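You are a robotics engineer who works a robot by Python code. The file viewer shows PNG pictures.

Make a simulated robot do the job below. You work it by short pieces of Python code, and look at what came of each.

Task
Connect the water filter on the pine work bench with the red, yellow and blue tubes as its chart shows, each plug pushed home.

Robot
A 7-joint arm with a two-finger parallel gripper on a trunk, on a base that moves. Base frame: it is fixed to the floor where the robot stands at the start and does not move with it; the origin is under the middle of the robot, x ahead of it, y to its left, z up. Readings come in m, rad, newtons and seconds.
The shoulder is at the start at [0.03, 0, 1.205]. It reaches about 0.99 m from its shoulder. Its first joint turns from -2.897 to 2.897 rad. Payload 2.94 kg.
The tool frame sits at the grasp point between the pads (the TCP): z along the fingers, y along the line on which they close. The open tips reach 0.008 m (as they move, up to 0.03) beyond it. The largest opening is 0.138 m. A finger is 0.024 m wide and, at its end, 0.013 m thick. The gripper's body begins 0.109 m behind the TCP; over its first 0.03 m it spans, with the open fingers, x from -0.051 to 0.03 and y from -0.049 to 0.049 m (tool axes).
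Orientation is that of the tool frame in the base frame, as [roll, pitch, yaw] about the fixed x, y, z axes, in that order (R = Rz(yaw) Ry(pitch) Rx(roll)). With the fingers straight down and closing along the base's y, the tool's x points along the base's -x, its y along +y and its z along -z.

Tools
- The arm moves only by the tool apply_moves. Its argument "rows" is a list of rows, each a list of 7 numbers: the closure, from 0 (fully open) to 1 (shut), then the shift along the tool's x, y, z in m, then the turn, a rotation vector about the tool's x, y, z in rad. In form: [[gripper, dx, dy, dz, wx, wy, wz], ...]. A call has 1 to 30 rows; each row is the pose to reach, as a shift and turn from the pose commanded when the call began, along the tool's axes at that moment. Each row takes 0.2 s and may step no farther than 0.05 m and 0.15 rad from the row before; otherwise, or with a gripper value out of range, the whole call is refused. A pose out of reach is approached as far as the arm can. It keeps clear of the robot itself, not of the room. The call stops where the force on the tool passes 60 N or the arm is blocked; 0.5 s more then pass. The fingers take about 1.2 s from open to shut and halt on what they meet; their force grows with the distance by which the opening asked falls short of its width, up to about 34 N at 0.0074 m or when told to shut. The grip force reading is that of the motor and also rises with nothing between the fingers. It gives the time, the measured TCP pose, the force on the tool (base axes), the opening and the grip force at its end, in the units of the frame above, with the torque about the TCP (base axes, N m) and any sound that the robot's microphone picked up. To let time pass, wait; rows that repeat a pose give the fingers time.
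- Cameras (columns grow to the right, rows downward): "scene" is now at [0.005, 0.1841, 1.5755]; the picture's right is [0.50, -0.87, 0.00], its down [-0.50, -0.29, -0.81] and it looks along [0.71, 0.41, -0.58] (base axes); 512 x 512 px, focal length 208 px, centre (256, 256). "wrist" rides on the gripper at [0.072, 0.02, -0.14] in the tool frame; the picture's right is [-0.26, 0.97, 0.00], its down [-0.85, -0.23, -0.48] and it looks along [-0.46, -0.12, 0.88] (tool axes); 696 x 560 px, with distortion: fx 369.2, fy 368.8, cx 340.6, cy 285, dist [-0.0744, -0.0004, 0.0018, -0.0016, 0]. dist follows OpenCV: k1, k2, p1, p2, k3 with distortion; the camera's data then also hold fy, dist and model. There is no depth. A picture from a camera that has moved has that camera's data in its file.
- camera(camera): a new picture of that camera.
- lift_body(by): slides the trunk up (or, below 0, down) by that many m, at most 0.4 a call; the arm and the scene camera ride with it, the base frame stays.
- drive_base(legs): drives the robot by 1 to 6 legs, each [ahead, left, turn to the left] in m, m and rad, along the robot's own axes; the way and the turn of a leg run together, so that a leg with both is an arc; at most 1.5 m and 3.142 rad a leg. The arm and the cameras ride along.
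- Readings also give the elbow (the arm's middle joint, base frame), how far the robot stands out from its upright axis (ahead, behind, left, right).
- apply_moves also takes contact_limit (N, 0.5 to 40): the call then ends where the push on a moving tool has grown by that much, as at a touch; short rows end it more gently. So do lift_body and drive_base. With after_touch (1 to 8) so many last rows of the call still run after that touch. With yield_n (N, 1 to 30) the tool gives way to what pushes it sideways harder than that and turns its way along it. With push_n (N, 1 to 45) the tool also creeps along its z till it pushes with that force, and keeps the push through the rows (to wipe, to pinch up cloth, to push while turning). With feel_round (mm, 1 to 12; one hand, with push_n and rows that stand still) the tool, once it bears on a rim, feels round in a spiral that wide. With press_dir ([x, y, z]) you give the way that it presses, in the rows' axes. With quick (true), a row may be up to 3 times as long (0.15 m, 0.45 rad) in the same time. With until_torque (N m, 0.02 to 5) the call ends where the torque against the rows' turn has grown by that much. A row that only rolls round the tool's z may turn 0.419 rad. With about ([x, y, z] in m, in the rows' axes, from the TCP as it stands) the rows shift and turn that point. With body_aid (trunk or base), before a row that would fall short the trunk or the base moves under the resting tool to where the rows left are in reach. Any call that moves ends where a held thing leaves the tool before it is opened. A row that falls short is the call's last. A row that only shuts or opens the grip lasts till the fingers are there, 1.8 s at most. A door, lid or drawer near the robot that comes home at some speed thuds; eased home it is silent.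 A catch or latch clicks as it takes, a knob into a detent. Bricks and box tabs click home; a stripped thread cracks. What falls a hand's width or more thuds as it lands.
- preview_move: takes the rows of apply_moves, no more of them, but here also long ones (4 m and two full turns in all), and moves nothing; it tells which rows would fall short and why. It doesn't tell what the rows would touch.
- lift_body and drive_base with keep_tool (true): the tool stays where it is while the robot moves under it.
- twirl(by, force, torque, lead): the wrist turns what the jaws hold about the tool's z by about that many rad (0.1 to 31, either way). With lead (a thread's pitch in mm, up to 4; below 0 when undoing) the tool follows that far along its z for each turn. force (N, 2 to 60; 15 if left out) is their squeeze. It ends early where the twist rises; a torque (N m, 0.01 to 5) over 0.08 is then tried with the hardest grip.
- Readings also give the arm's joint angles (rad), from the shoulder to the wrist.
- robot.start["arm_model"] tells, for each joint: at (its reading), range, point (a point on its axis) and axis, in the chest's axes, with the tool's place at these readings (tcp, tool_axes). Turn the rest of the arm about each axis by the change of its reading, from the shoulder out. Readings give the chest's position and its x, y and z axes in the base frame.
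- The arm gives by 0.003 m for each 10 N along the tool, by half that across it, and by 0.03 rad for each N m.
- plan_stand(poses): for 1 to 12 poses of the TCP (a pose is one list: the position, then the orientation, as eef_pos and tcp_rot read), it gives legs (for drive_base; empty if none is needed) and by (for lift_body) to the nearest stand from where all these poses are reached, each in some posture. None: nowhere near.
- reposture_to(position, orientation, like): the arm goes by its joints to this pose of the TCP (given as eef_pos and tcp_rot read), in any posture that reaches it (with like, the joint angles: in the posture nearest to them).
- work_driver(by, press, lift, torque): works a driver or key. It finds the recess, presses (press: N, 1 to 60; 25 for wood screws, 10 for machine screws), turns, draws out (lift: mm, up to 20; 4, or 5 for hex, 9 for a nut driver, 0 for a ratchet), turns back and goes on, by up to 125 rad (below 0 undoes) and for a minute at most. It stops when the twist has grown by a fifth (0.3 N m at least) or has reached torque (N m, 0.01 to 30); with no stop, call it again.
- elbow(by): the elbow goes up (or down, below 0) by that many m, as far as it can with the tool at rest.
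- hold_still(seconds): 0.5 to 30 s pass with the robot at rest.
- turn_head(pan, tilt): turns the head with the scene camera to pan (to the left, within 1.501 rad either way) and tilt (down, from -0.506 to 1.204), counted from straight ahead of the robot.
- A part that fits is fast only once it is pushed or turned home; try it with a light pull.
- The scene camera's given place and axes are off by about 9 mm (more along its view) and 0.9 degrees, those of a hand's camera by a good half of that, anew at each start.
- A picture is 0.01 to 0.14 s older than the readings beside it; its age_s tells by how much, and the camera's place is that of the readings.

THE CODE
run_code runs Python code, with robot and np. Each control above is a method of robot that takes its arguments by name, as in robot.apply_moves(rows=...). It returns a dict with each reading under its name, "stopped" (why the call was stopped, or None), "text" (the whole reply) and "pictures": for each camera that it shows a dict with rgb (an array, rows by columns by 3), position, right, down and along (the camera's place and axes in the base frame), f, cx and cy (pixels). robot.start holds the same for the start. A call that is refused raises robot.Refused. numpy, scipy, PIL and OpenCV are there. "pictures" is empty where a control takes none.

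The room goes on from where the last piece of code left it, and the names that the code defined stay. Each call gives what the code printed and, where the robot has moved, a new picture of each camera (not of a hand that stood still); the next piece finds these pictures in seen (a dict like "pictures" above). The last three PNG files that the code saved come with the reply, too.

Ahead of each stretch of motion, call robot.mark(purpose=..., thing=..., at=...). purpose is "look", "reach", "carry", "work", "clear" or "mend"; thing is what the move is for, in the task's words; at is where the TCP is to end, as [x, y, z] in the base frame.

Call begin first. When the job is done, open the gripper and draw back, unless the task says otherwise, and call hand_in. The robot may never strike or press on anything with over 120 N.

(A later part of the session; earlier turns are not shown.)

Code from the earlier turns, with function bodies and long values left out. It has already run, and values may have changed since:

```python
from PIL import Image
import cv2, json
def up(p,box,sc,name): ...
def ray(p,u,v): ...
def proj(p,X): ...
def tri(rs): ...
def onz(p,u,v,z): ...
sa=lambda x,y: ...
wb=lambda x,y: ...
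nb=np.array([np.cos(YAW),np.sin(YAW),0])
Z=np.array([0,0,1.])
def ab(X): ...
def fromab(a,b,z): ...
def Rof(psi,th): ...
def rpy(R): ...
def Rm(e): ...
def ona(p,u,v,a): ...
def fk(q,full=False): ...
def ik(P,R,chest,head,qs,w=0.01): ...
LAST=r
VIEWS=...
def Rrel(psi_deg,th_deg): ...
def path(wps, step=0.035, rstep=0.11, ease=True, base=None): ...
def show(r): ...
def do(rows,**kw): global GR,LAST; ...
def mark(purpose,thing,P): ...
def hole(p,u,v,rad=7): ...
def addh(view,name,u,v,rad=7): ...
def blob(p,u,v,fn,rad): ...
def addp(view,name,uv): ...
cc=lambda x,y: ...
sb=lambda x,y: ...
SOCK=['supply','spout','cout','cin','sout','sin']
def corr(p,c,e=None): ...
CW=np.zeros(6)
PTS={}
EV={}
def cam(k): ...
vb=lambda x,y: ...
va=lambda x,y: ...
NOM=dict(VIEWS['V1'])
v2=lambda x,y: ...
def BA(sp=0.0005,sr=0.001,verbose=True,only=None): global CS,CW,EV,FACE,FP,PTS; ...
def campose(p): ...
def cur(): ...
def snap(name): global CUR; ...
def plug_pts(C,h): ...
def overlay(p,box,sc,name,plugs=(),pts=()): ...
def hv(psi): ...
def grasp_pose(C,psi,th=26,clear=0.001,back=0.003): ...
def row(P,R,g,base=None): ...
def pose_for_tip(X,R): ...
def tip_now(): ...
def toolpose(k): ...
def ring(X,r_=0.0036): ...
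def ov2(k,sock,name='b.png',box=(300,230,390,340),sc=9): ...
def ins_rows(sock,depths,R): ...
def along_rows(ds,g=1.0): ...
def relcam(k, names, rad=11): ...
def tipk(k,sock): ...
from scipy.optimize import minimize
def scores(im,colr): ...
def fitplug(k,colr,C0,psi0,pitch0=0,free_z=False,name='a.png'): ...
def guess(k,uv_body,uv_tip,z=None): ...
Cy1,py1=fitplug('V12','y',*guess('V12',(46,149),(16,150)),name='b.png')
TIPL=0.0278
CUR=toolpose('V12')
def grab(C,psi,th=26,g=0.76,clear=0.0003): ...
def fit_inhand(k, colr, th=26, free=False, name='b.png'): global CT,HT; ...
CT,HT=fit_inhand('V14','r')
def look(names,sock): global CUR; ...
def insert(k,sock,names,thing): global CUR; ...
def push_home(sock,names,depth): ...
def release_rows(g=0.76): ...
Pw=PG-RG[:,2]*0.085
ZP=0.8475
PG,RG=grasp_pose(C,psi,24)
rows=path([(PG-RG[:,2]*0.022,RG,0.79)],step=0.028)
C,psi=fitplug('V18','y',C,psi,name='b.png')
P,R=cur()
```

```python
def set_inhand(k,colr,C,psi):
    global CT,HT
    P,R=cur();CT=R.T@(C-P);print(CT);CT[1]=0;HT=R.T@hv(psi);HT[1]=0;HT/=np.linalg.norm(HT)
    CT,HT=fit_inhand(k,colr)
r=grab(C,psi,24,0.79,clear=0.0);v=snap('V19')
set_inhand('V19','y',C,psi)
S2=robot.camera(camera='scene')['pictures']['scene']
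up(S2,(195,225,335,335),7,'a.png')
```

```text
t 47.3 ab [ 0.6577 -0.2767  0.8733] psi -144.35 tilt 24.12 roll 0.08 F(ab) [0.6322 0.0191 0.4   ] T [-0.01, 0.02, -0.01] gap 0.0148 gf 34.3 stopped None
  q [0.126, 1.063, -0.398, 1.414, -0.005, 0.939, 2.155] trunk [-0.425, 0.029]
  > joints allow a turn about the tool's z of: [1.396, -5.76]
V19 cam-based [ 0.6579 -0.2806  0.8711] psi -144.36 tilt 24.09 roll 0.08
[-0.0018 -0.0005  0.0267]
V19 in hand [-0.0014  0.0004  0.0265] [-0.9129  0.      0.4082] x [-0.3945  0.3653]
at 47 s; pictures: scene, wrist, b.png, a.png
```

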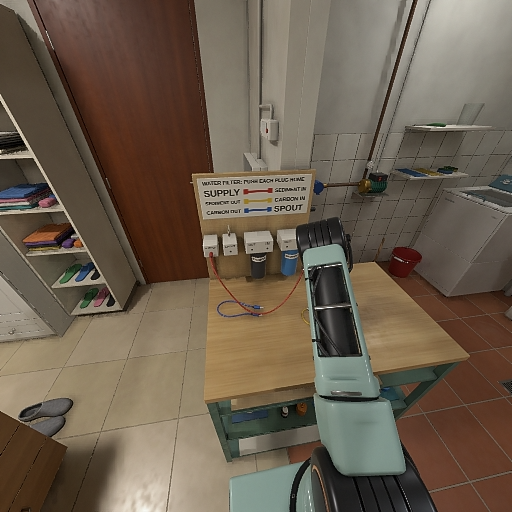

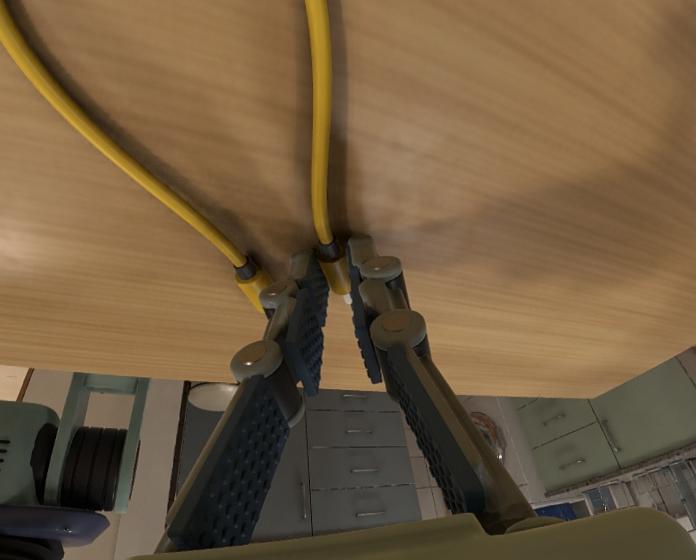

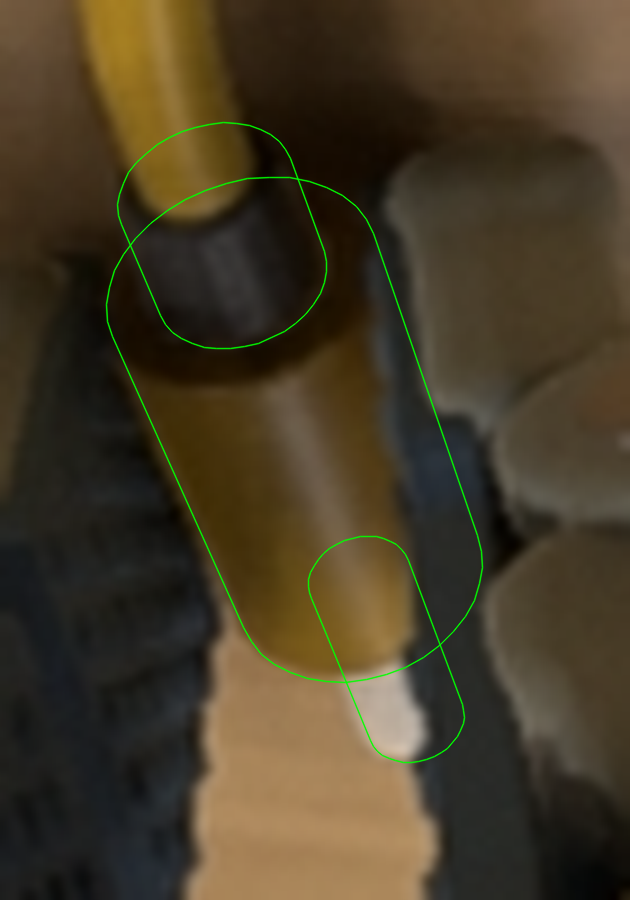

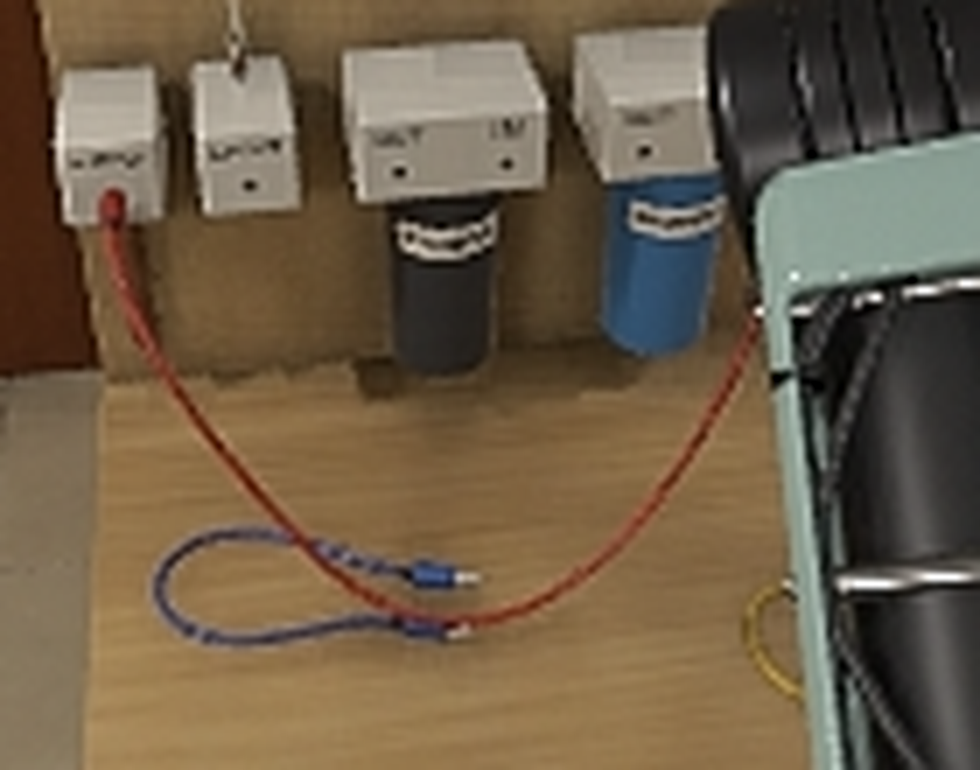

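```python
VIEWS['S2']=dict(S2)
def redpix(p,box=None,thr=1.9):
    im=p['rgb'].astype(float)+3;m=(im[...,0]/im[...,1]>thr)&(im[...,0]>70)
    v_,u_=np.nonzero(m);k=np.ones(len(u_),bool)
    if box: k=(u_>=box[0])&(u_<box[2])&(v_>=box[1])&(v_<box[3])
    return np.c_[u_[k],v_[k]].astype(float)
def polyline_len(view,pts,z):
    X=np.array([onz(cam(view),*p,z) for p in pts]);return np.linalg.norm(np.diff(X,axis=0),axis=1).sum()
print('red',polyline_len('W0',[wb(*p) for p in[(417,418),(440,365),(490,305),(545,243),(580,185),(589,135),(575,98),(545,73),(500,64),(455,76),(415,108),(388,155),(379,220),(379,330),(367,408)]],ZP))
print('yellow',polyline_len('W0',[wb(*p) for p in[(131,266),(170,272),(230,273),(285,283),(320,305),(331,332),(318,356),(288,366),(245,362),(195,343),(150,319),(118,304)]],ZP))
print('blue',polyline_len('W0',[wb(*p) for p in[(620,226),(655,216),(700,188),(750,166),(795,161),(830,174),(844,203),(830,235),(795,255),(745,266),(680,267),(630,270)]],ZP))
from scipy.spatial import cKDTree
sp=[(195+x/7-.5,225+y/7-.5) for x,y in[(760,315),(730,385),(690,450),(640,520),(580,575),(520,610),(460,623),(400,612),(340,575),(280,520),(210,440),(150,350),(115,270)]]
for k in('V16','V103'):
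    T=cKDTree(redpix(VIEWS[k],(250,0,400,200)))
    for q in sp[:4]:
        o,d=ray(cam('S2'),*q);X=o+np.outer(np.linspace(0.75,1.1,351),d);dd=T.query(proj(cam(k),X))[0];i=np.where(dd<1)[0]
        if len(i): print(k,np.round(q),ab(X[int(np.median(i))]))
for z in(0.85,0.9,0.95,1.0): print(z,ab(onz(cam('S2'),*sp[6],z)),ab(onz(cam('S2'),*sp[3],z)))
Image.fromarray(VIEWS['V16']['rgb']).save('a.png')
```

```text
red 0.7262048406706265
yellow 0.35298808654723995
blue 0.3548727476272564
V16 [303. 270.] [ 0.8494 -0.1701  1.0125]
V16 [299. 280.] [ 0.888  -0.1745  0.9208]
V103 [303. 270.] [ 0.8523 -0.1714  1.01  ]
V103 [299. 280.] [ 0.9026 -0.1808  0.907 ]
0.85 [0.7777 0.0249 0.85  ] [ 0.8435 -0.1068  0.85  ]
0.9 [0.7378 0.0317 0.9   ] [ 0.799  -0.0908  0.9   ]
0.95 [0.6978 0.0386 0.95  ] [ 0.7545 -0.0748  0.95  ]
1.0 [0.6579 0.0455 1.    ] [ 0.71   -0.0589  1.    ]
at 47 s; pictures: a.png
```

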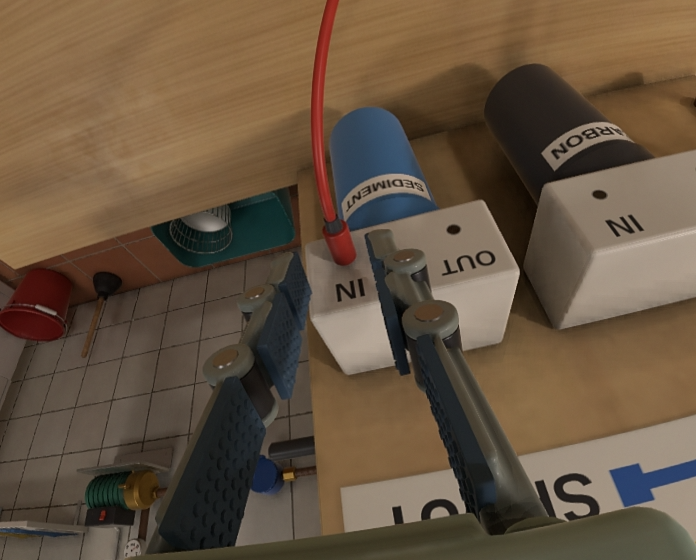

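```python
TH=np.degrees(np.arcsin(HT[2]));RI=Rrel(0,TH)
Pp=pose_for_tip(PTS['cin']-nb*0.010,RI);print(ab(Pp))
wps=[(fromab(0.662,-0.282,0.92),Rrel(-135,TH),1.0),(fromab(0.705,-0.265,1.03),Rrel(-85,TH),1.0),(fromab(0.785,-0.15,1.095),Rrel(-30,TH),1.0),(fromab(0.86,-0.045,1.097),Rrel(-4,TH),1.0),(Pp,RI,1.0)]
rows=path(wps,step=0.03,rstep=0.125)
print(len(rows),robot.preview_move(rows=rows)['text'])
mark('carry','yellow tube plug to CARBON IN',Pp)
r=do(rows);v=snap('V20')
print({n:proj(cam('V20'),PTS[n])[0] for n in SOCK})
```

```text
[ 0.9024 -0.0317  1.0934]
24 every row is in reach
t 52.6 ab [ 0.9019 -0.0285  1.0952] psi -0.22 tilt 24.47 roll -0.24 F(ab) [-0.431  -0.3927 -0.4   ] T [-0.04, -0.01, 0.01] gap 0.0148 gf 33.9 stopped None
  q [0.258, 0.696, 0.335, 1.349, -0.307, 0.714, 0.152] trunk [-0.425, 0.029]
  > joints allow a turn about the tool's z of: [3.665, -3.491]
V20 cam-based [ 0.9017 -0.0264  1.0947] psi -0.13 tilt 24.46 roll -0.25
{'supply': array([759.2077, 211.934 ]), 'spout': array([629.7443, 243.264 ]), 'cout': array([464.3662, 281.9941]), 'cin': array([345.7745, 309.3326]), 'sout': array([204.5704, 341.3377]), 'sin': array([110.9806, 362.2951])}
at 53 s; pictures: scene, wrist
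```

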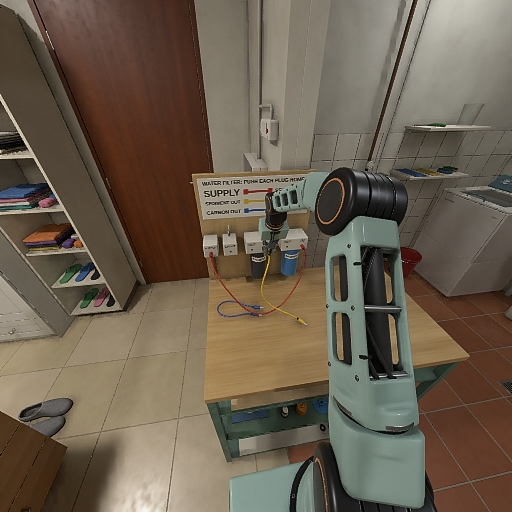

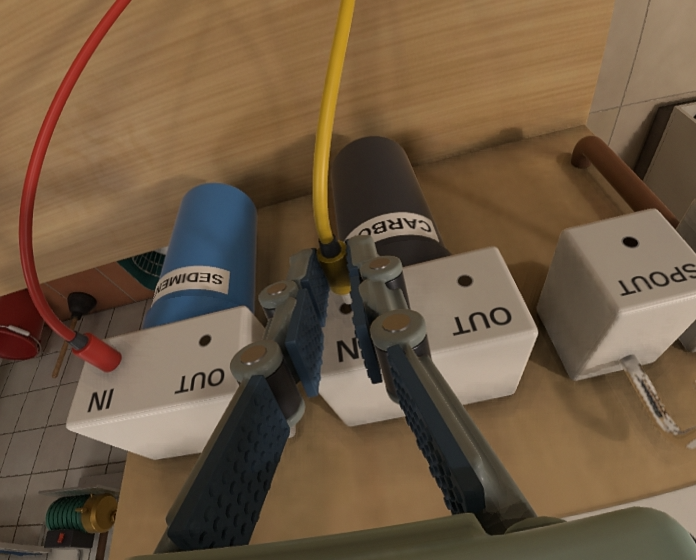

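```python
addh('V20','sout',205,341,11);addh('V20','cout',465,281,12);addh('V20','spout',630,242,12)
BA(sp=0.0008,sr=0.0015,only=['sout','cin']);print(EV['V20']*1000)
tipk('V20','cin');ov2('V20','cin')
```

```text
V20 sout [204.6284 340.1699] 11.2
V20 cout [464.5689 280.4893] 13.0
V20 spout [629.9392 241.7662] 12.7
cost 23.198121783237166 317 CW [ 0.0037 -0.0043  0.0028  0.003   0.0001  0.0002] sd [0.0003 0.0006 0.0009 0.002  0.0015 0.0012] CS [-0.0042  0.0002  0.0035 -0.0008 -0.0054  0.0028]
face [0.9519 0.0004 1.0695 0.8479] [0.0007 0.0026 0.001  0.002 ] FP [0.0118 0.0066 0.0275]
sout [ 0.9518 -0.1204  1.0695] {'V1': [0.0, -0.1], 'W1': [-0.0, 0.1], 'S1': [-0.1, 0.0], 'S0': [-0.2, -0.1], 'V15': [-0.1, 0.0], 'V101': [-0.0, 0.0], 'V102': [0.1, 0.0], 'V103': [-0.0, -0.0], 'V20': [-0.0, -0.0]}
cin [ 0.9519 -0.0314  1.0695] {'V1': [0.0, 0.0], 'W1': [-0.0, 0.0], 'S1': [0.1, 0.0], 'S0': [0.1, -0.1], 'V6': [-0.1, -0.0], 'V7': [-0.0, -0.0], 'V12': [0.0, -0.1], 'V15': [-0.0, -0.0], 'V101': [0.0, 0.0], 'V102': [-0.0, 0.0], 'V103': [0.0, 0.0]}
[-0.1973  0.3059  0.0976 -0.2019 -0.2005  0.2384]
V20 tip-socket [-9.8738  4.797   2.0227]
at 53 s; pictures: b.png
```

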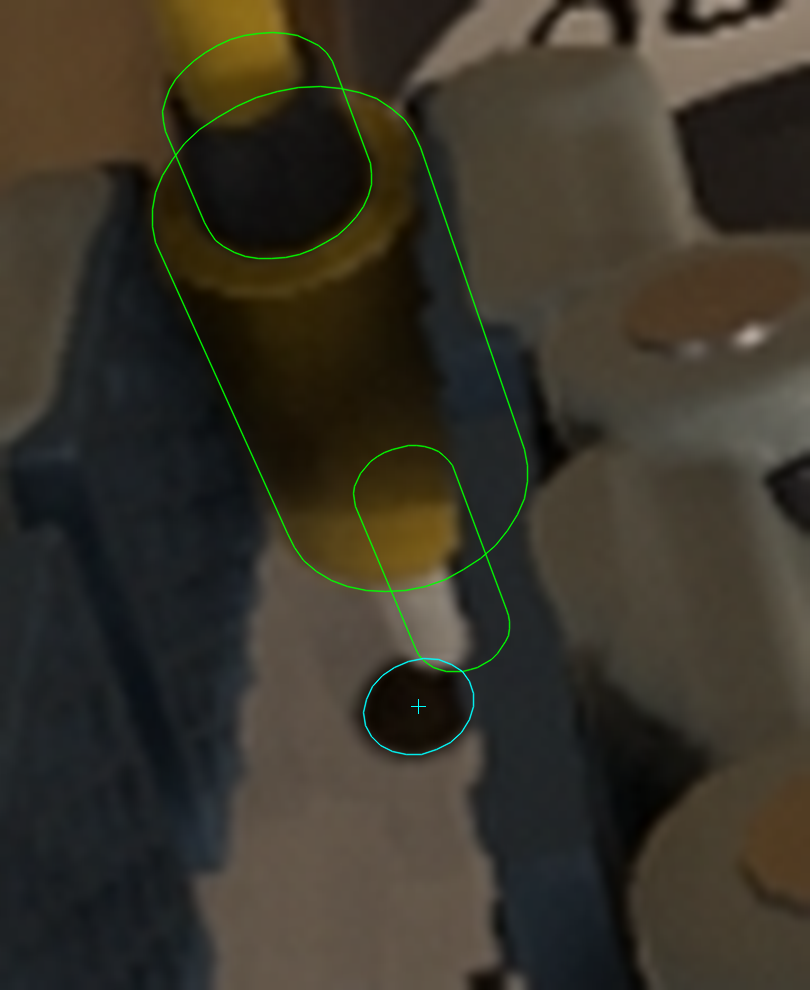

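```python
BIAS=fromab(0,0.0004,0.0003)
def ins_rows(sock,depths,R):
    return [row(pose_for_tip(PTS[sock]+BIAS+nb*d,R),R,1.0) for d in depths]
def insert(k,sock,names,thing):
    global CUR
    CUR=toolpose(k);P,R=cur()
    mark('work',thing,pose_for_tip(PTS[sock]+nb*0.0148,R))
    d0=ab(tip_now()[0]-PTS[sock])[0]
    r=do(ins_rows(sock,[d for d in(-0.009,-0.006,-0.004,-0.002,0.001,0.004,0.007) if d>d0+0.002],R),contact_limit=6)
    k,e=look(names,sock)
    if e[0]<2.5 or np.hypot(e[1],e[2])>1.6: print('NOT IN');ov2(k,sock);return False
    return push_home(sock,names,e[0])
ok=insert('V20','cin',['sout','cout','spout'],'yellow tube plug into CARBON IN')
```

```text
t 54.5 ab [ 0.9098 -0.0338  1.0932] psi -0.19 tilt 23.95 roll -0.19 F(ab) [-1.7815  1.3697 -0.3   ] T [-0.03, 0.01, 0.04] gap 0.0148 gf 33.0 stopped stopped in row 6: the force on the tool changed by as much as was asked; the commanded pose now lies on the row's line, as far along as the tool got
  q [0.258, 0.726, 0.332, 1.3, -0.305, 0.738, 0.138] trunk [-0.425, 0.029]
  > joints allow a turn about the tool's z of: [3.491, -3.491]
  > stopped in row 6: the force on the tool changed by as much as was asked; the commanded pose now lies on the row's line, as far along as the tool got
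V104 cam-based [ 0.9088 -0.0326  1.0924] psi -0.24 tilt 23.91 roll -0.28
V104 sout off [-2.0147 -0.8302] 11.6
V104 cout off [-0.7806 -1.2279] 13.5
V104 spout off [ 0.2276 -1.4035] 13.0
V104 tip-socket [-1.8938 -0.6776 -0.8746]
NOT IN
at 55 s; pictures: scene, wrist, b.png
```

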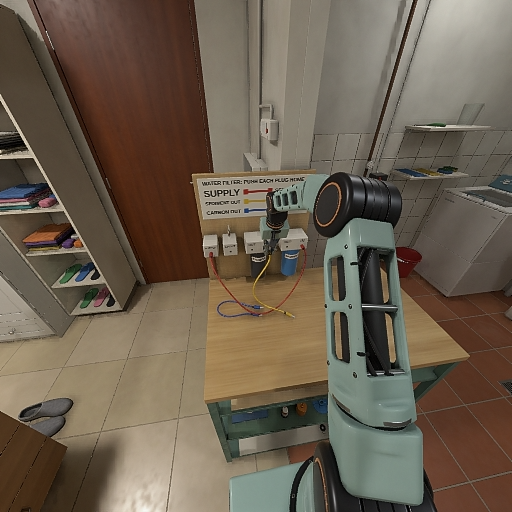

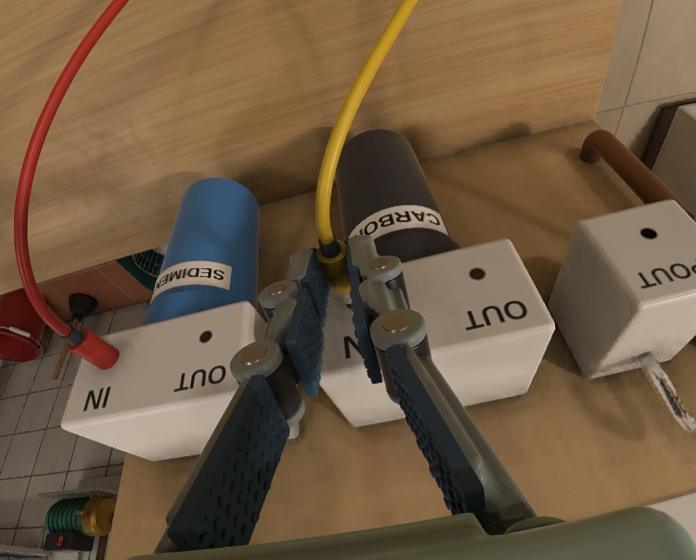

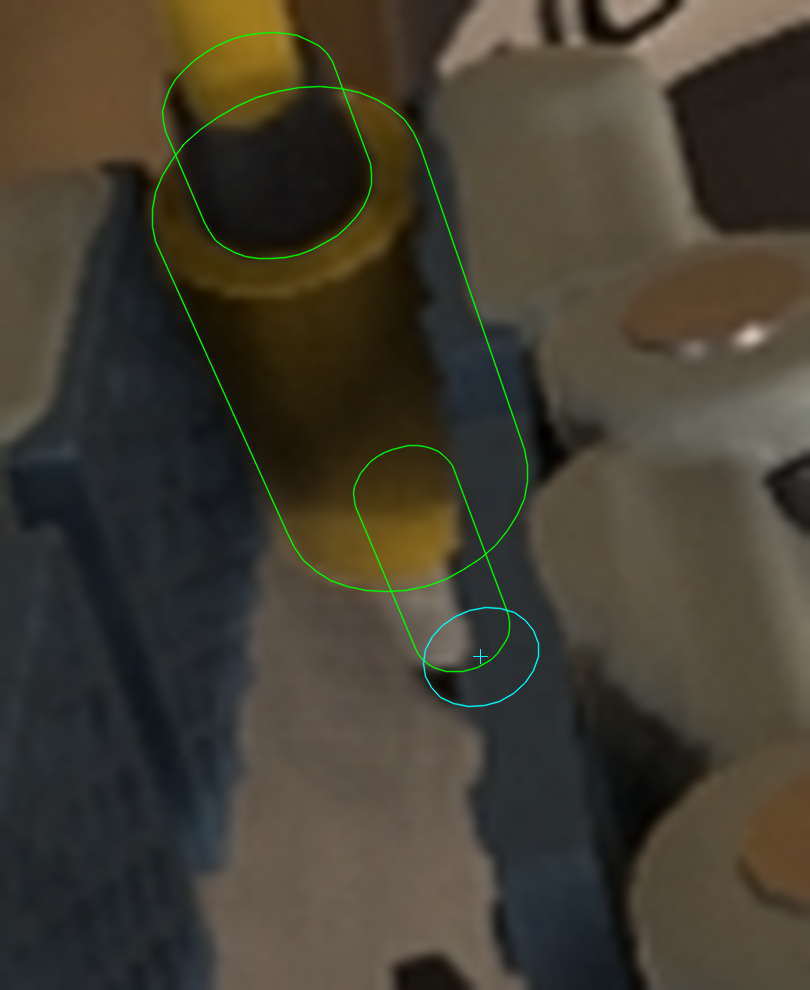

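```python
def fix_along_ray(k,sock,depth=-0.0001):
    global CT
    P,R=toolpose(k);t=P+R@(CT+HT*TIPL);d=t-cam(k)['position'];d/=np.linalg.norm(d)
    s_=(depth-(t-PTS[sock])@nb)/(d@nb);CT=CT+R.T@d*s_;print('shift',s_,CT);tipk(k,sock)
fix_along_ray('V104','cin');CUR=toolpose('V104')
P,R=cur()
mark('mend','yellow tube plug into CARBON IN',pose_for_tip(PTS['cin']+nb*0.0148,R))
rows=[row(P-nb*0.002,R,1.0)]+ins_rows('cin',[-0.003,-0.001,0.001,0.004,0.007],R)
r=do(rows,contact_limit=6)
k,e=look(['sout','cout','spout'],'cin');ov2(k,'cin')
```

```text
shift 0.002234027241591682 [-0.0026  0.0001  0.0284]
V104 tip-socket [-0.1    -0.9315 -2.1818]
t 56.7 ab [ 0.9168 -0.0315  1.0947] psi -0.34 tilt 23.84 roll -0.40 F(ab) [-2.5191  0.6514  0.9   ] T [-0.04, 0.09, -0.03] gap 0.0148 gf 34.2 stopped None
  q [0.246, 0.747, 0.328, 1.255, -0.305, 0.764, 0.138] trunk [-0.425, 0.029]
  > joints allow a turn about the tool's z of: [3.491, -3.491]
V105 cam-based [ 0.9185 -0.0302  1.0962] psi -0.26 tilt 23.85 roll -0.35
V105 sout off [1.5559 3.7048] 11.6
V105 cout off [1.2454 3.9533] 13.6
V105 spout off [0.9879 3.9783] 13.1
V105 tip-socket [6.6799 0.7524 0.1113]
at 57 s; pictures: scene, wrist, b.png
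```

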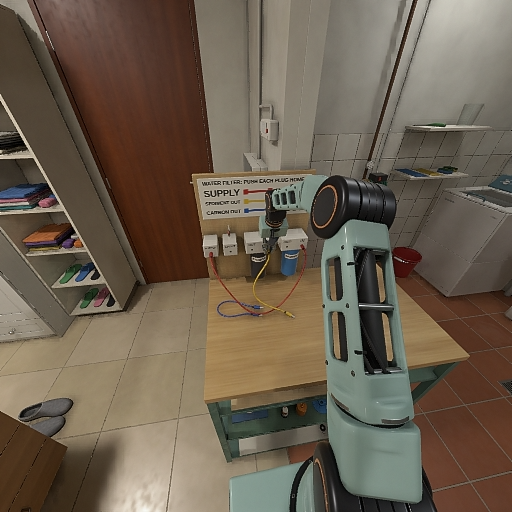

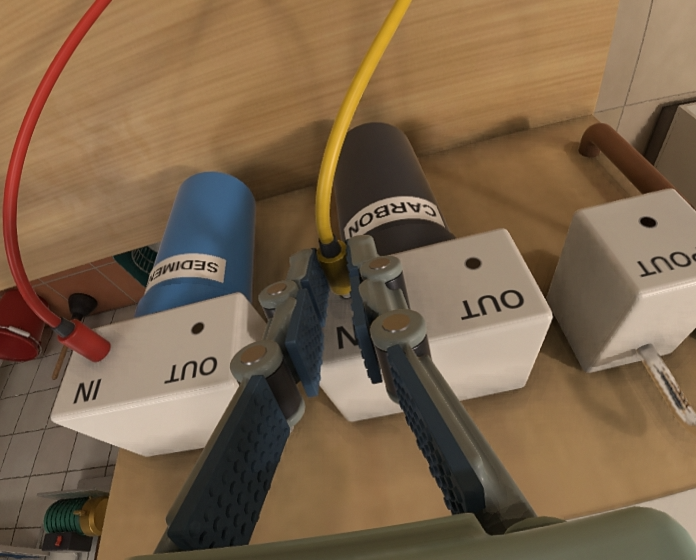

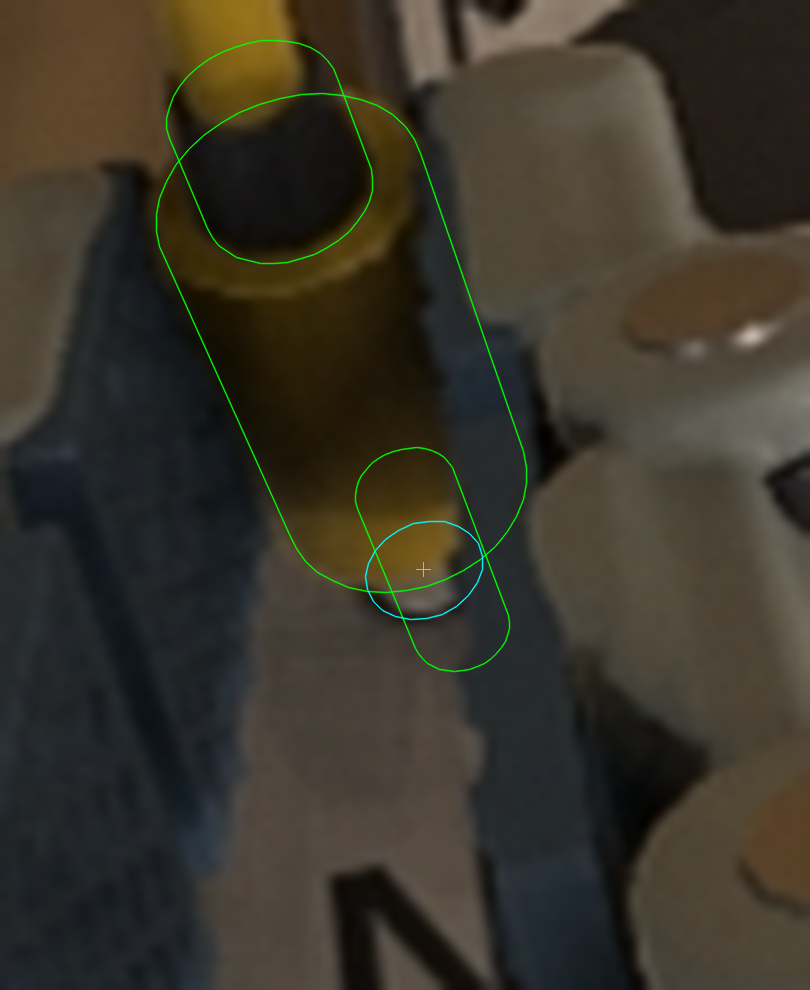

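```python
P,R=cur();mark('work','yellow tube plug into CARBON IN',pose_for_tip(PTS['cin']+nb*0.0148,R))
ok=push_home('cin',['sout','cout','spout'],e[0])
S3=robot.camera(camera='scene')['pictures']['scene'];VIEWS['S3']=dict(S3)
up(S3,(205,235,325,335),8,'a.png')
```

```text
t 58.2 ab [ 0.9263 -0.0328  1.0954] psi -0.29 tilt 23.21 roll -0.29 F(ab) [-11.0629   0.7089   0.9   ] T [-0.06, 0.26, 0.02] gap 0.0148 gf 34.0 stopped None
  q [0.236, 0.784, 0.328, 1.185, -0.305, 0.808, 0.127] trunk [-0.425, 0.029]
  > joints allow a turn about the tool's z of: [3.491, -3.491]
  > heard: snap
V106 cam-based [ 0.9259 -0.0307  1.0945] psi -0.16 tilt 23.31 roll -0.32
V106 sout off [ 0.1301 -0.5085] 11.7
V106 cout off [-0.6804 -0.7432] 13.9
V106 spout off [-0.9724 -0.8748] 13.3
V106 tip-socket [15.3595  0.6152  0.0165]
t 59.1 ab [ 0.9258 -0.0328  1.0949] psi -0.27 tilt 24.24 roll -0.24 F(ab) [ 5.4596  0.4501 -3.    ] T [0.03, -0.04, 0.02] gap 0.0148 gf 33.3 stopped None
  q [0.243, 0.763, 0.328, 1.227, -0.304, 0.768, 0.131] trunk [-0.425, 0.029]
  > mean force: [5.3, 1.85, -2.79]
  > joints allow a turn about the tool's z of: [3.491, -3.491]
V107 cam-based [ 0.9257 -0.0319  1.0954] psi -0.18 tilt 24.25 roll -0.32
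V107 sout off [-2.451   1.9055] 11.9
V107 cout off [-1.8695  1.5498] 13.9
V107 spout off [-1.3166  1.2976] 13.3
V107 tip-socket [15.7484  0.5947  0.1749]
at 59 s; pictures: scene, wrist, b.png, a.png
```

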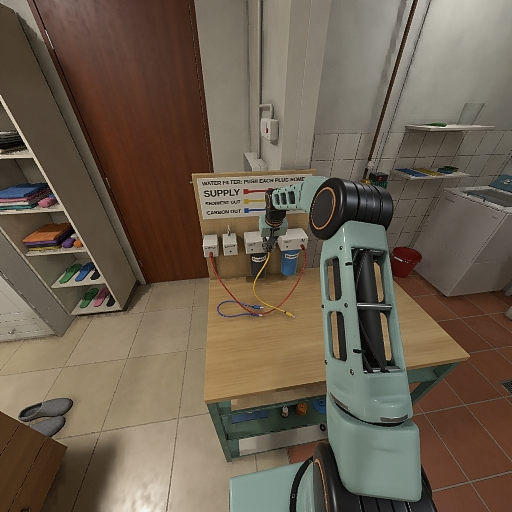

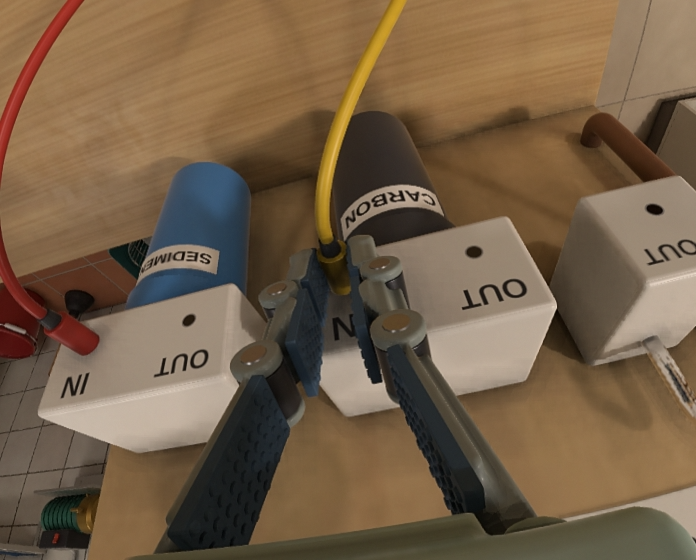

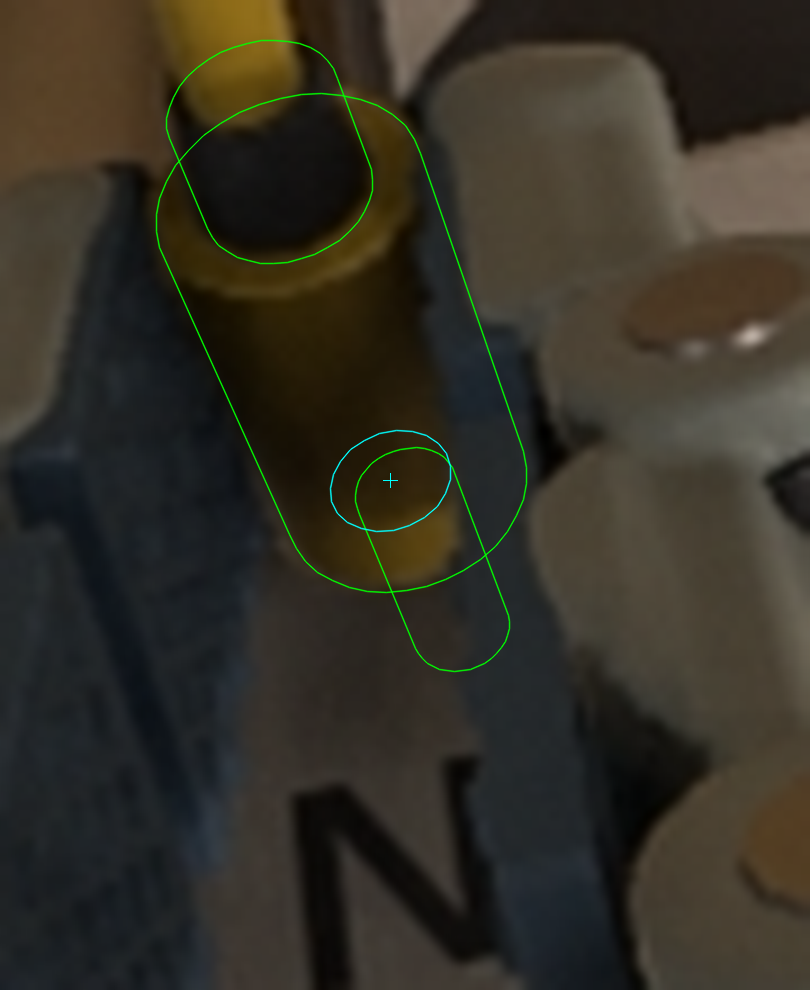

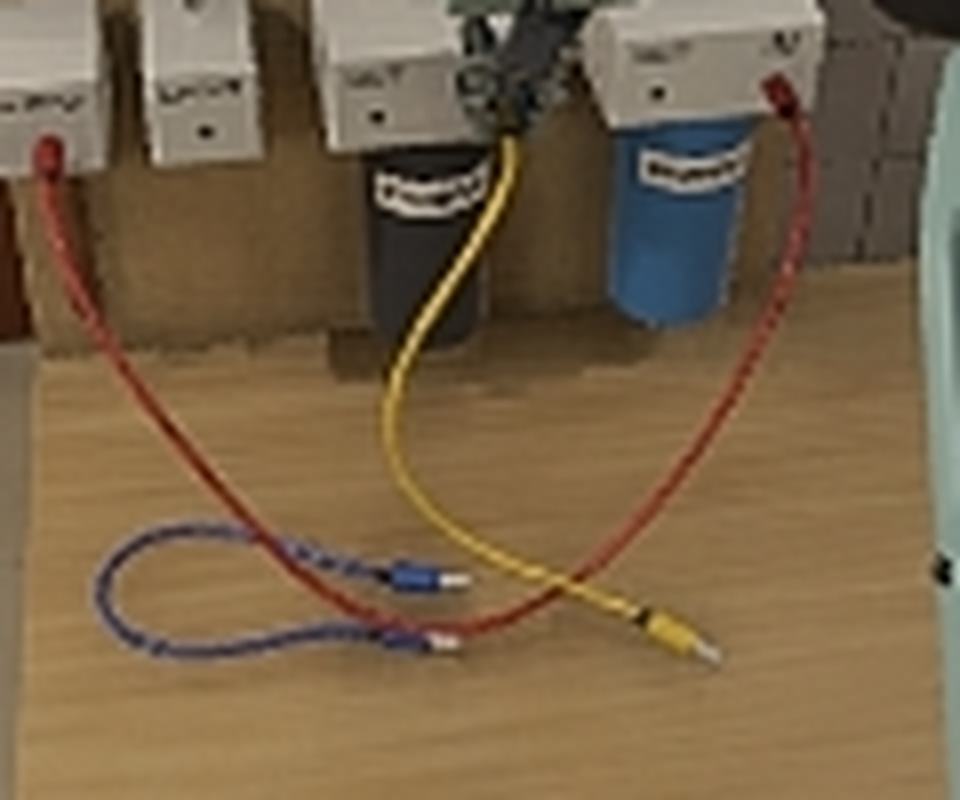

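```python
P,R=cur();mark('clear','yellow tube plug in CARBON IN',P-R[:,2]*0.04)
r=do(release_rows());v=snap('V21')
Pw=fromab(0.785,-0.085,1.075)
rows=path([(fromab(0.855,-0.05,1.135),Rrel(-25,21),0.74),(Pw,Rrel(-80,14),0.70)],step=0.035,rstep=0.125)
print(len(rows),robot.preview_move(rows=rows)['text'])
mark('reach','other plug of the yellow tube',Pw)
r=do(rows);v=snap('V22')
S4=robot.camera(camera='scene')['pictures']['scene'];VIEWS['S4']=dict(S4)
up(S4,(205,235,325,335),8,'a.png');Image.fromarray(VIEWS['V21']['rgb']).save('b.png')
```

```text
t 60.2 ab [ 0.9082 -0.0316  1.1319] psi -0.27 tilt 24.35 roll -0.24 F(ab) [ 0.4406  0.0766 -0.3   ] T [0.0, 0.06, 0.0] gap 0.0328 gf 0.1 stopped None
  q [0.26, 0.679, 0.342, 1.265, -0.283, 0.812, 0.12] trunk [-0.425, 0.029]
  > joints allow a turn about the tool's z of: [3.491, -3.491]
V21 cam-based [ 0.9086 -0.0304  1.1328] psi -0.15 tilt 24.39 roll -0.23
13 every row is in reach
t 63.2 ab [ 0.7851 -0.0879  1.0749] psi -79.92 tilt 13.81 roll -0.20 F(ab) [-0.7567 -0.0862  0.9   ] T [-0.02, -0.02, -0.02] gap 0.0409 gf 0.1 stopped None
  q [-0.021, 0.637, -0.099, 1.429, -0.204, 1.035, 1.44] trunk [-0.425, 0.029]
  > joints allow a turn about the tool's z of: [2.269, -4.887]
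V22 cam-based [ 0.7872 -0.0875  1.0746] psi -79.87 tilt 13.84 roll -0.19
at 63 s; pictures: scene, wrist, a.png, b.png
```

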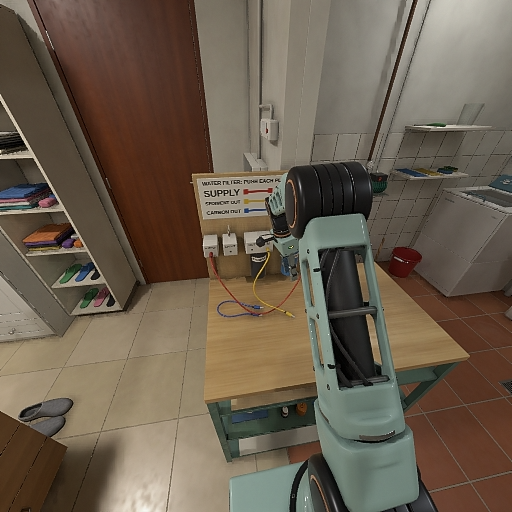

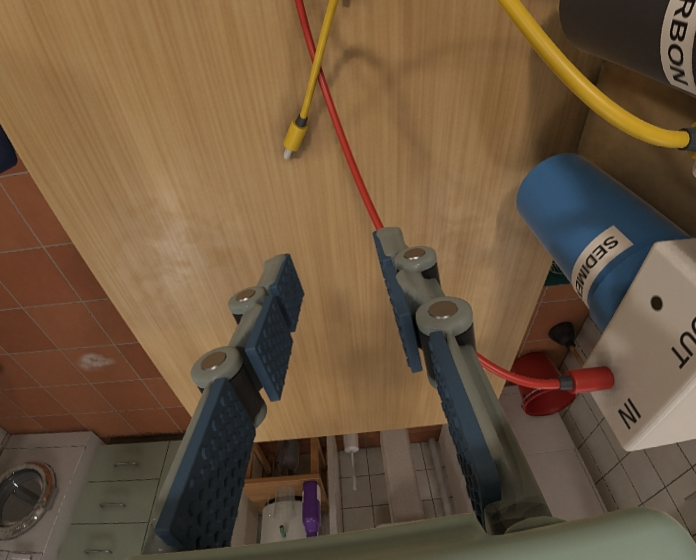

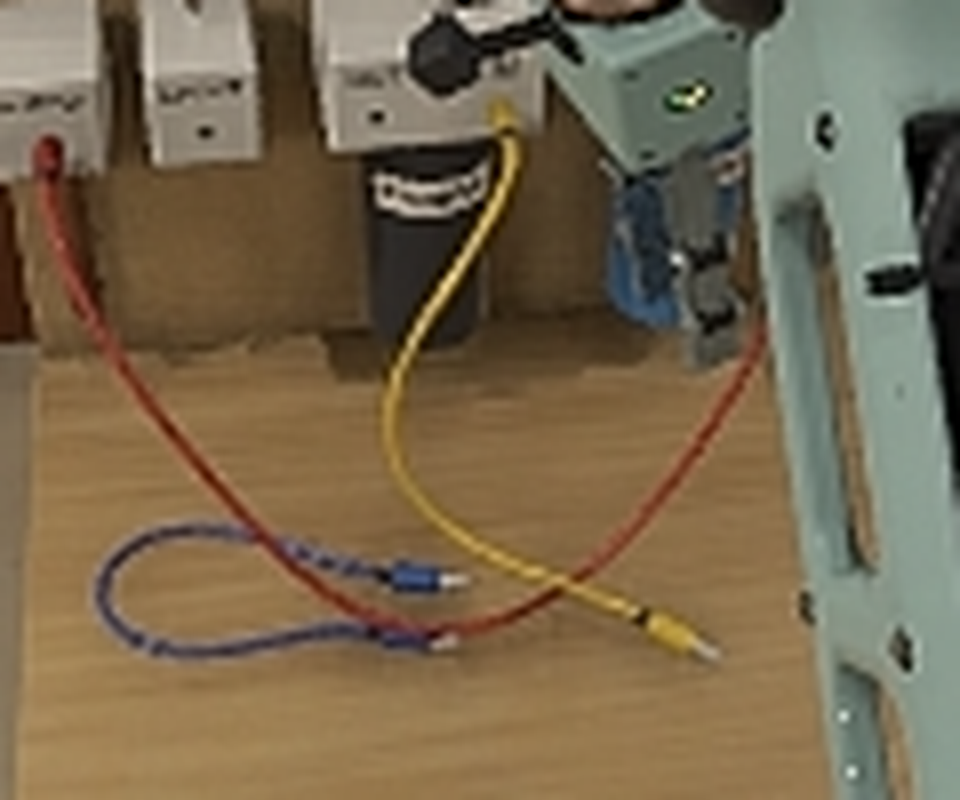

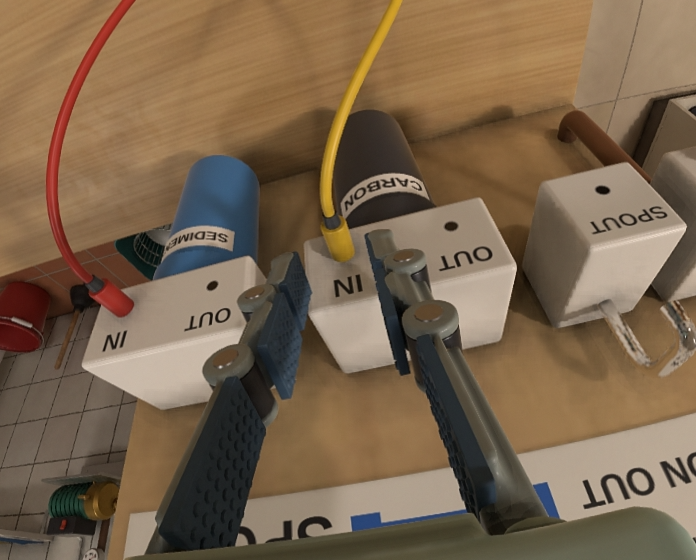

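```python
up(VIEWS['V22'],(265,100,330,175),11,'a.png')
s4=lambda x,y:(205+x/8-.5,235+y/8-.5)
for nm,(a,b) in {'tip':((720,660),(286.5,157)),'body':((671,633),(295,137)),'col':((643,616),(301.5,122))}.items():
    X,e_=tri([ray(cam('S4'),*s4(*a)),ray(cam('V22'),*b)]);print(nm,ab(X),e_)
def colpix(p,colr):
    sb_,_=scores(p['rgb'],colr);v_,u_=np.nonzero(sb_>0.7);return np.c_[u_,v_].astype(float)
def trace(sview,spts,wviews,colr):
    out=[]
    for q in spts:
        o,d=ray(cam(sview),*q);X=o+np.outer(np.linspace(0.7,1.15,451),d);X=X[(X[:,2]>0.84)&(X@nb<0.95)]
        for k in wviews:
            c=cam(k);ok=((X-c['position'])@c['along'])/np.linalg.norm(X-c['position'],axis=1)>0.6
            if not ok.any(): continue
            dd=cKDTree(colpix(VIEWS[k],colr)).query(proj(c,X[ok]))[0];i=np.where(dd<0.8)[0]
            if len(i):
                for g in np.split(i,np.where(np.diff(i)>3)[0]+1): print(colr,np.round(q),k,ab(X[ok][int(np.median(g))]),len(g))
trace('S4',[s4(*p) for p in[(512,160),(490,220),(450,285),(410,345),(388,410),(400,475),(445,528),(500,560),(560,583),(610,603)]],['V22','V21'],'y')
trace('S4',[s4(*p) for p in[(740,375),(700,447),(650,515),(600,565),(540,603),(500,620)]],['V22'],'r')
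```

```text
tip [ 0.7474 -0.1209  0.8367] [0.0008073627574970055, 0.0008073627574969362]
body [ 0.7599 -0.097   0.8488] [0.0018126669408951607, 0.0018126669408951553]
col [ 0.7682 -0.0828  0.855 ] [0.001366265797953809, 0.0013662657979538312]
y [268. 254.] V22 [ 0.9048 -0.0301  1.0666] 42
y [268. 254.] V21 [ 0.8944 -0.0278  1.074 ] 57
y [268. 254.] V21 [ 0.932  -0.0361  1.047 ] 20
y [268. 254.] V21 [ 0.9487 -0.0398  1.035 ] 2
y [266. 262.] V22 [0.7893 0.0044 1.1173] 2
y [266. 262.] V22 [ 0.8752 -0.0131  1.0509] 14
y [266. 262.] V22 [ 0.8892 -0.016   1.04  ] 11
y [266. 262.] V21 [ 0.8822 -0.0145  1.0455] 26
y [266. 262.] V21 [ 0.9088 -0.0199  1.0249] 10
y [266. 262.] V21 [ 0.9283 -0.0239  1.0098] 9
y [266. 262.] V21 [ 0.9384 -0.026   1.002 ] 3
y [261. 270.] V21 [0.8681 0.0089 1.0159] 32
y [256. 278.] V21 [0.8571 0.0319 0.9866] 20
y [253. 286.] V21 [0.8769 0.0419 0.9223] 28
y [267. 304.] V22 [ 0.7983 -0.0081  0.878 ] 10
y [274. 307.] V22 [ 0.7863 -0.0391  0.8678] 10
y [281. 310.] V22 [ 0.7765 -0.0651  0.8584] 10
r [292. 290.] V22 [ 0.8129 -0.1189  0.9322] 10
r [286. 299.] V22 [ 0.802  -0.0912  0.8956] 9
r [280. 305.] V22 [ 0.7926 -0.0626  0.871 ] 6
r [272. 310.] V22 [ 0.7855 -0.0284  0.8543] 7
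r [267. 312.] V22 [ 0.7803 -0.0053  0.8507] 9
at 63 s; pictures: a.png
```

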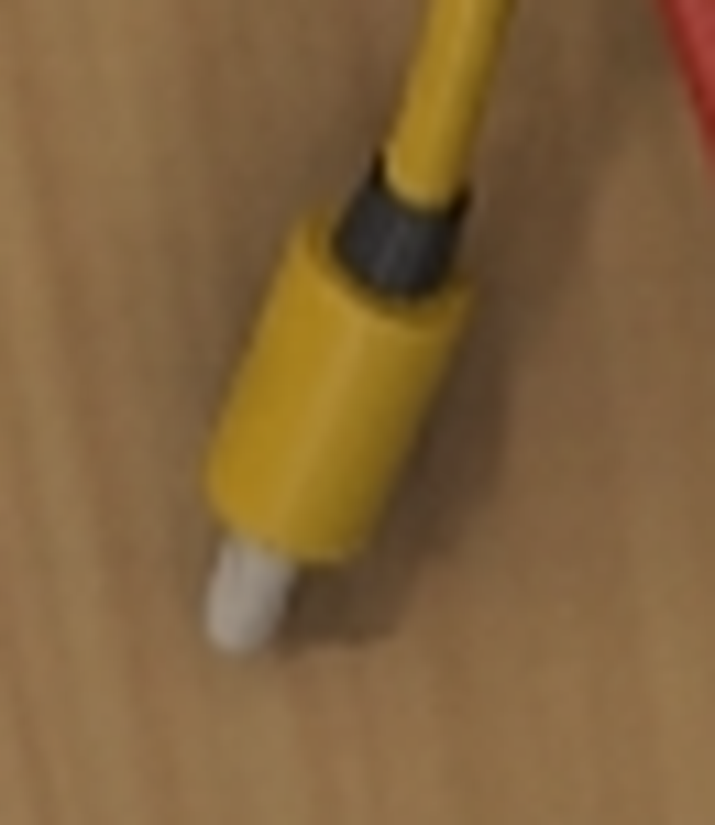

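```python
NC=corr(NOM,CW)
for uv in[(401,259),(424,315),(452,325),(423,265),(480,440),(520,500)]:
    o,d=ray(NC,*uv);print(uv,o+d*(0.014-o[0])/d[0])
def hv3(psi,pit): return hv(psi)*np.cos(np.radians(pit))+Z*np.sin(np.radians(pit))
def fitmulti(ks,colr,C0,psi0,pit0,zt=None,names=('a.png','b.png','c.png'),fixp=False):
    # silhouette fit over several views; with zt the plug's lowest point rests on the bench
    D=[]
    for k in ks:
        p=cam(k);uv=proj(p,np.concatenate(plug_pts(C0,hv3(psi0,pit0))))
        x0,y0=np.maximum((uv.min(0)-14).astype(int),0);x1,y1=np.minimum((uv.max(0)+14).astype(int),[696,560])
        im=cv2.resize(p['rgb'][y0:y1,x0:x1],None,fx=4,fy=4,interpolation=cv2.INTER_CUBIC);D.append((p,(x0,y0,x1,y1),*scores(im,colr)))
    def un(x):
        h=hv3(psi0+x[2],pit0+(0 if fixp else x[3]));C=C0+np.array([x[0],x[1],x[4]])*1e-3
        if zt is not None: C=C+Z*(zt-np.concatenate(plug_pts(C,h))[:,2].min())
        return C,h
    def f(x):
        parts=plug_pts(*un(x));tot=0
        for i,(p,bx,sb_,sp_) in enumerate(D):
            sh=x[5+2*(i-1):7+2*(i-1)] if i else np.zeros(2)
            ms=[]
            for X in parts:
                m=np.zeros(sb_.shape,np.uint8);q=((proj(p,X)+sh+.5-bx[:2])*4-.5)*16
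                cv2.fillConvexPoly(m,cv2.convexHull(np.round(q).astype(np.int32)),255,cv2.LINE_AA,4);ms.append(m.astype(np.float32)/255)
            mp,mb,mc=ms
            tot-=(mb*(1-mc)*(sb_-0.5)).sum()+1.5*(mp*(1-mb)*(sp_-0.5)).sum()+0.5*(mc*(0.5-sb_)).sum();tot+=4*(sh**2).sum()
        return tot
    n=5+2*(len(ks)-1);x=np.zeros(n)
    for st in(2,1,0.5): x=minimize(f,x,method='Nelder-Mead',options=dict(initial_simplex=np.r_[[x],x+np.diag([1,1,3,3,1]+[0.7]*(n-5))*st],xatol=0.03,fatol=0.5,maxfev=700)).x
    C,h=un(x);pit=np.degrees(np.arcsin(h[2]))
    for (p,bx,*_),nm in zip(D,names): overlay(p,bx,700/max(bx[2]-bx[0],bx[3]-bx[1]),nm,[(C,h)])
    print(ks,'C',ab(C),'psi %.1f pitch %.1f'%(psi0+x[2],pit),'shift',x[5:],'f',f(x))
    return C,psi0+x[2],pit
C,psi,pit=fitmulti(['V22'],'y',fromab(0.760,-0.097,0.851),-120,-15,zt=0.840,names=())
def grasp_pose2(C,psi,pit,tau,ct=np.array([-0.003,0,0.0265])):
    R=Rrel(psi,tau);return C-R@ct,R
PG,RG=grasp_pose2(C,psi,pit,8)
Pw=PG-RG[:,2]*0.06
rows=path([(Pw+Z*0.05-nb*0.004,Rrel(psi+6,9),0.78),(Pw,RG,0.79)],step=0.03)
mark('reach','other plug of the yellow tube',PG)
r=do(rows);v=snap('V23')
C,psi,pit=fitmulti(['V23','V22'],'y',C,psi,pit,zt=0.840)
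```

```text
(401, 259) [ 0.014   0.0288 -0.0124]
(424, 315) [ 0.014   0.0297 -0.0506]
(452, 325) [ 0.014   0.0356 -0.0577]
(423, 265) [ 0.014   0.0353 -0.0212]
(480, 440) [ 0.014   0.0317 -0.0925]
(520, 500) [ 0.014   0.0342 -0.1043]
['V22'] C [ 0.7606 -0.0955  0.8518] psi -119.6 pitch -18.9 shift [] f -3379.8876953125
t 65.5 ab [ 0.7649 -0.0835  0.938 ] psi -119.58 tilt 8.08 roll -0.03 F(ab) [ 0.2682 -0.4981  0.5   ] T [-0.02, -0.01, 0.01] gap 0.0294 gf 0.0 stopped None
  q [-0.021, 0.859, -0.171, 1.452, 0.002, 0.897, 1.991] trunk [-0.425, 0.029]
  > joints allow a turn about the tool's z of: [1.571, -5.585]
V23 cam-based [ 0.7666 -0.0843  0.9368] psi -119.43 tilt 8.05 roll -0.02
['V23', 'V22'] C [ 0.7609 -0.0957  0.8523] psi -119.6 pitch -19.9 shift [-0.3782 -0.2224] f -9445.32243632812
at 66 s; pictures: scene, wrist, a.png, b.png
```

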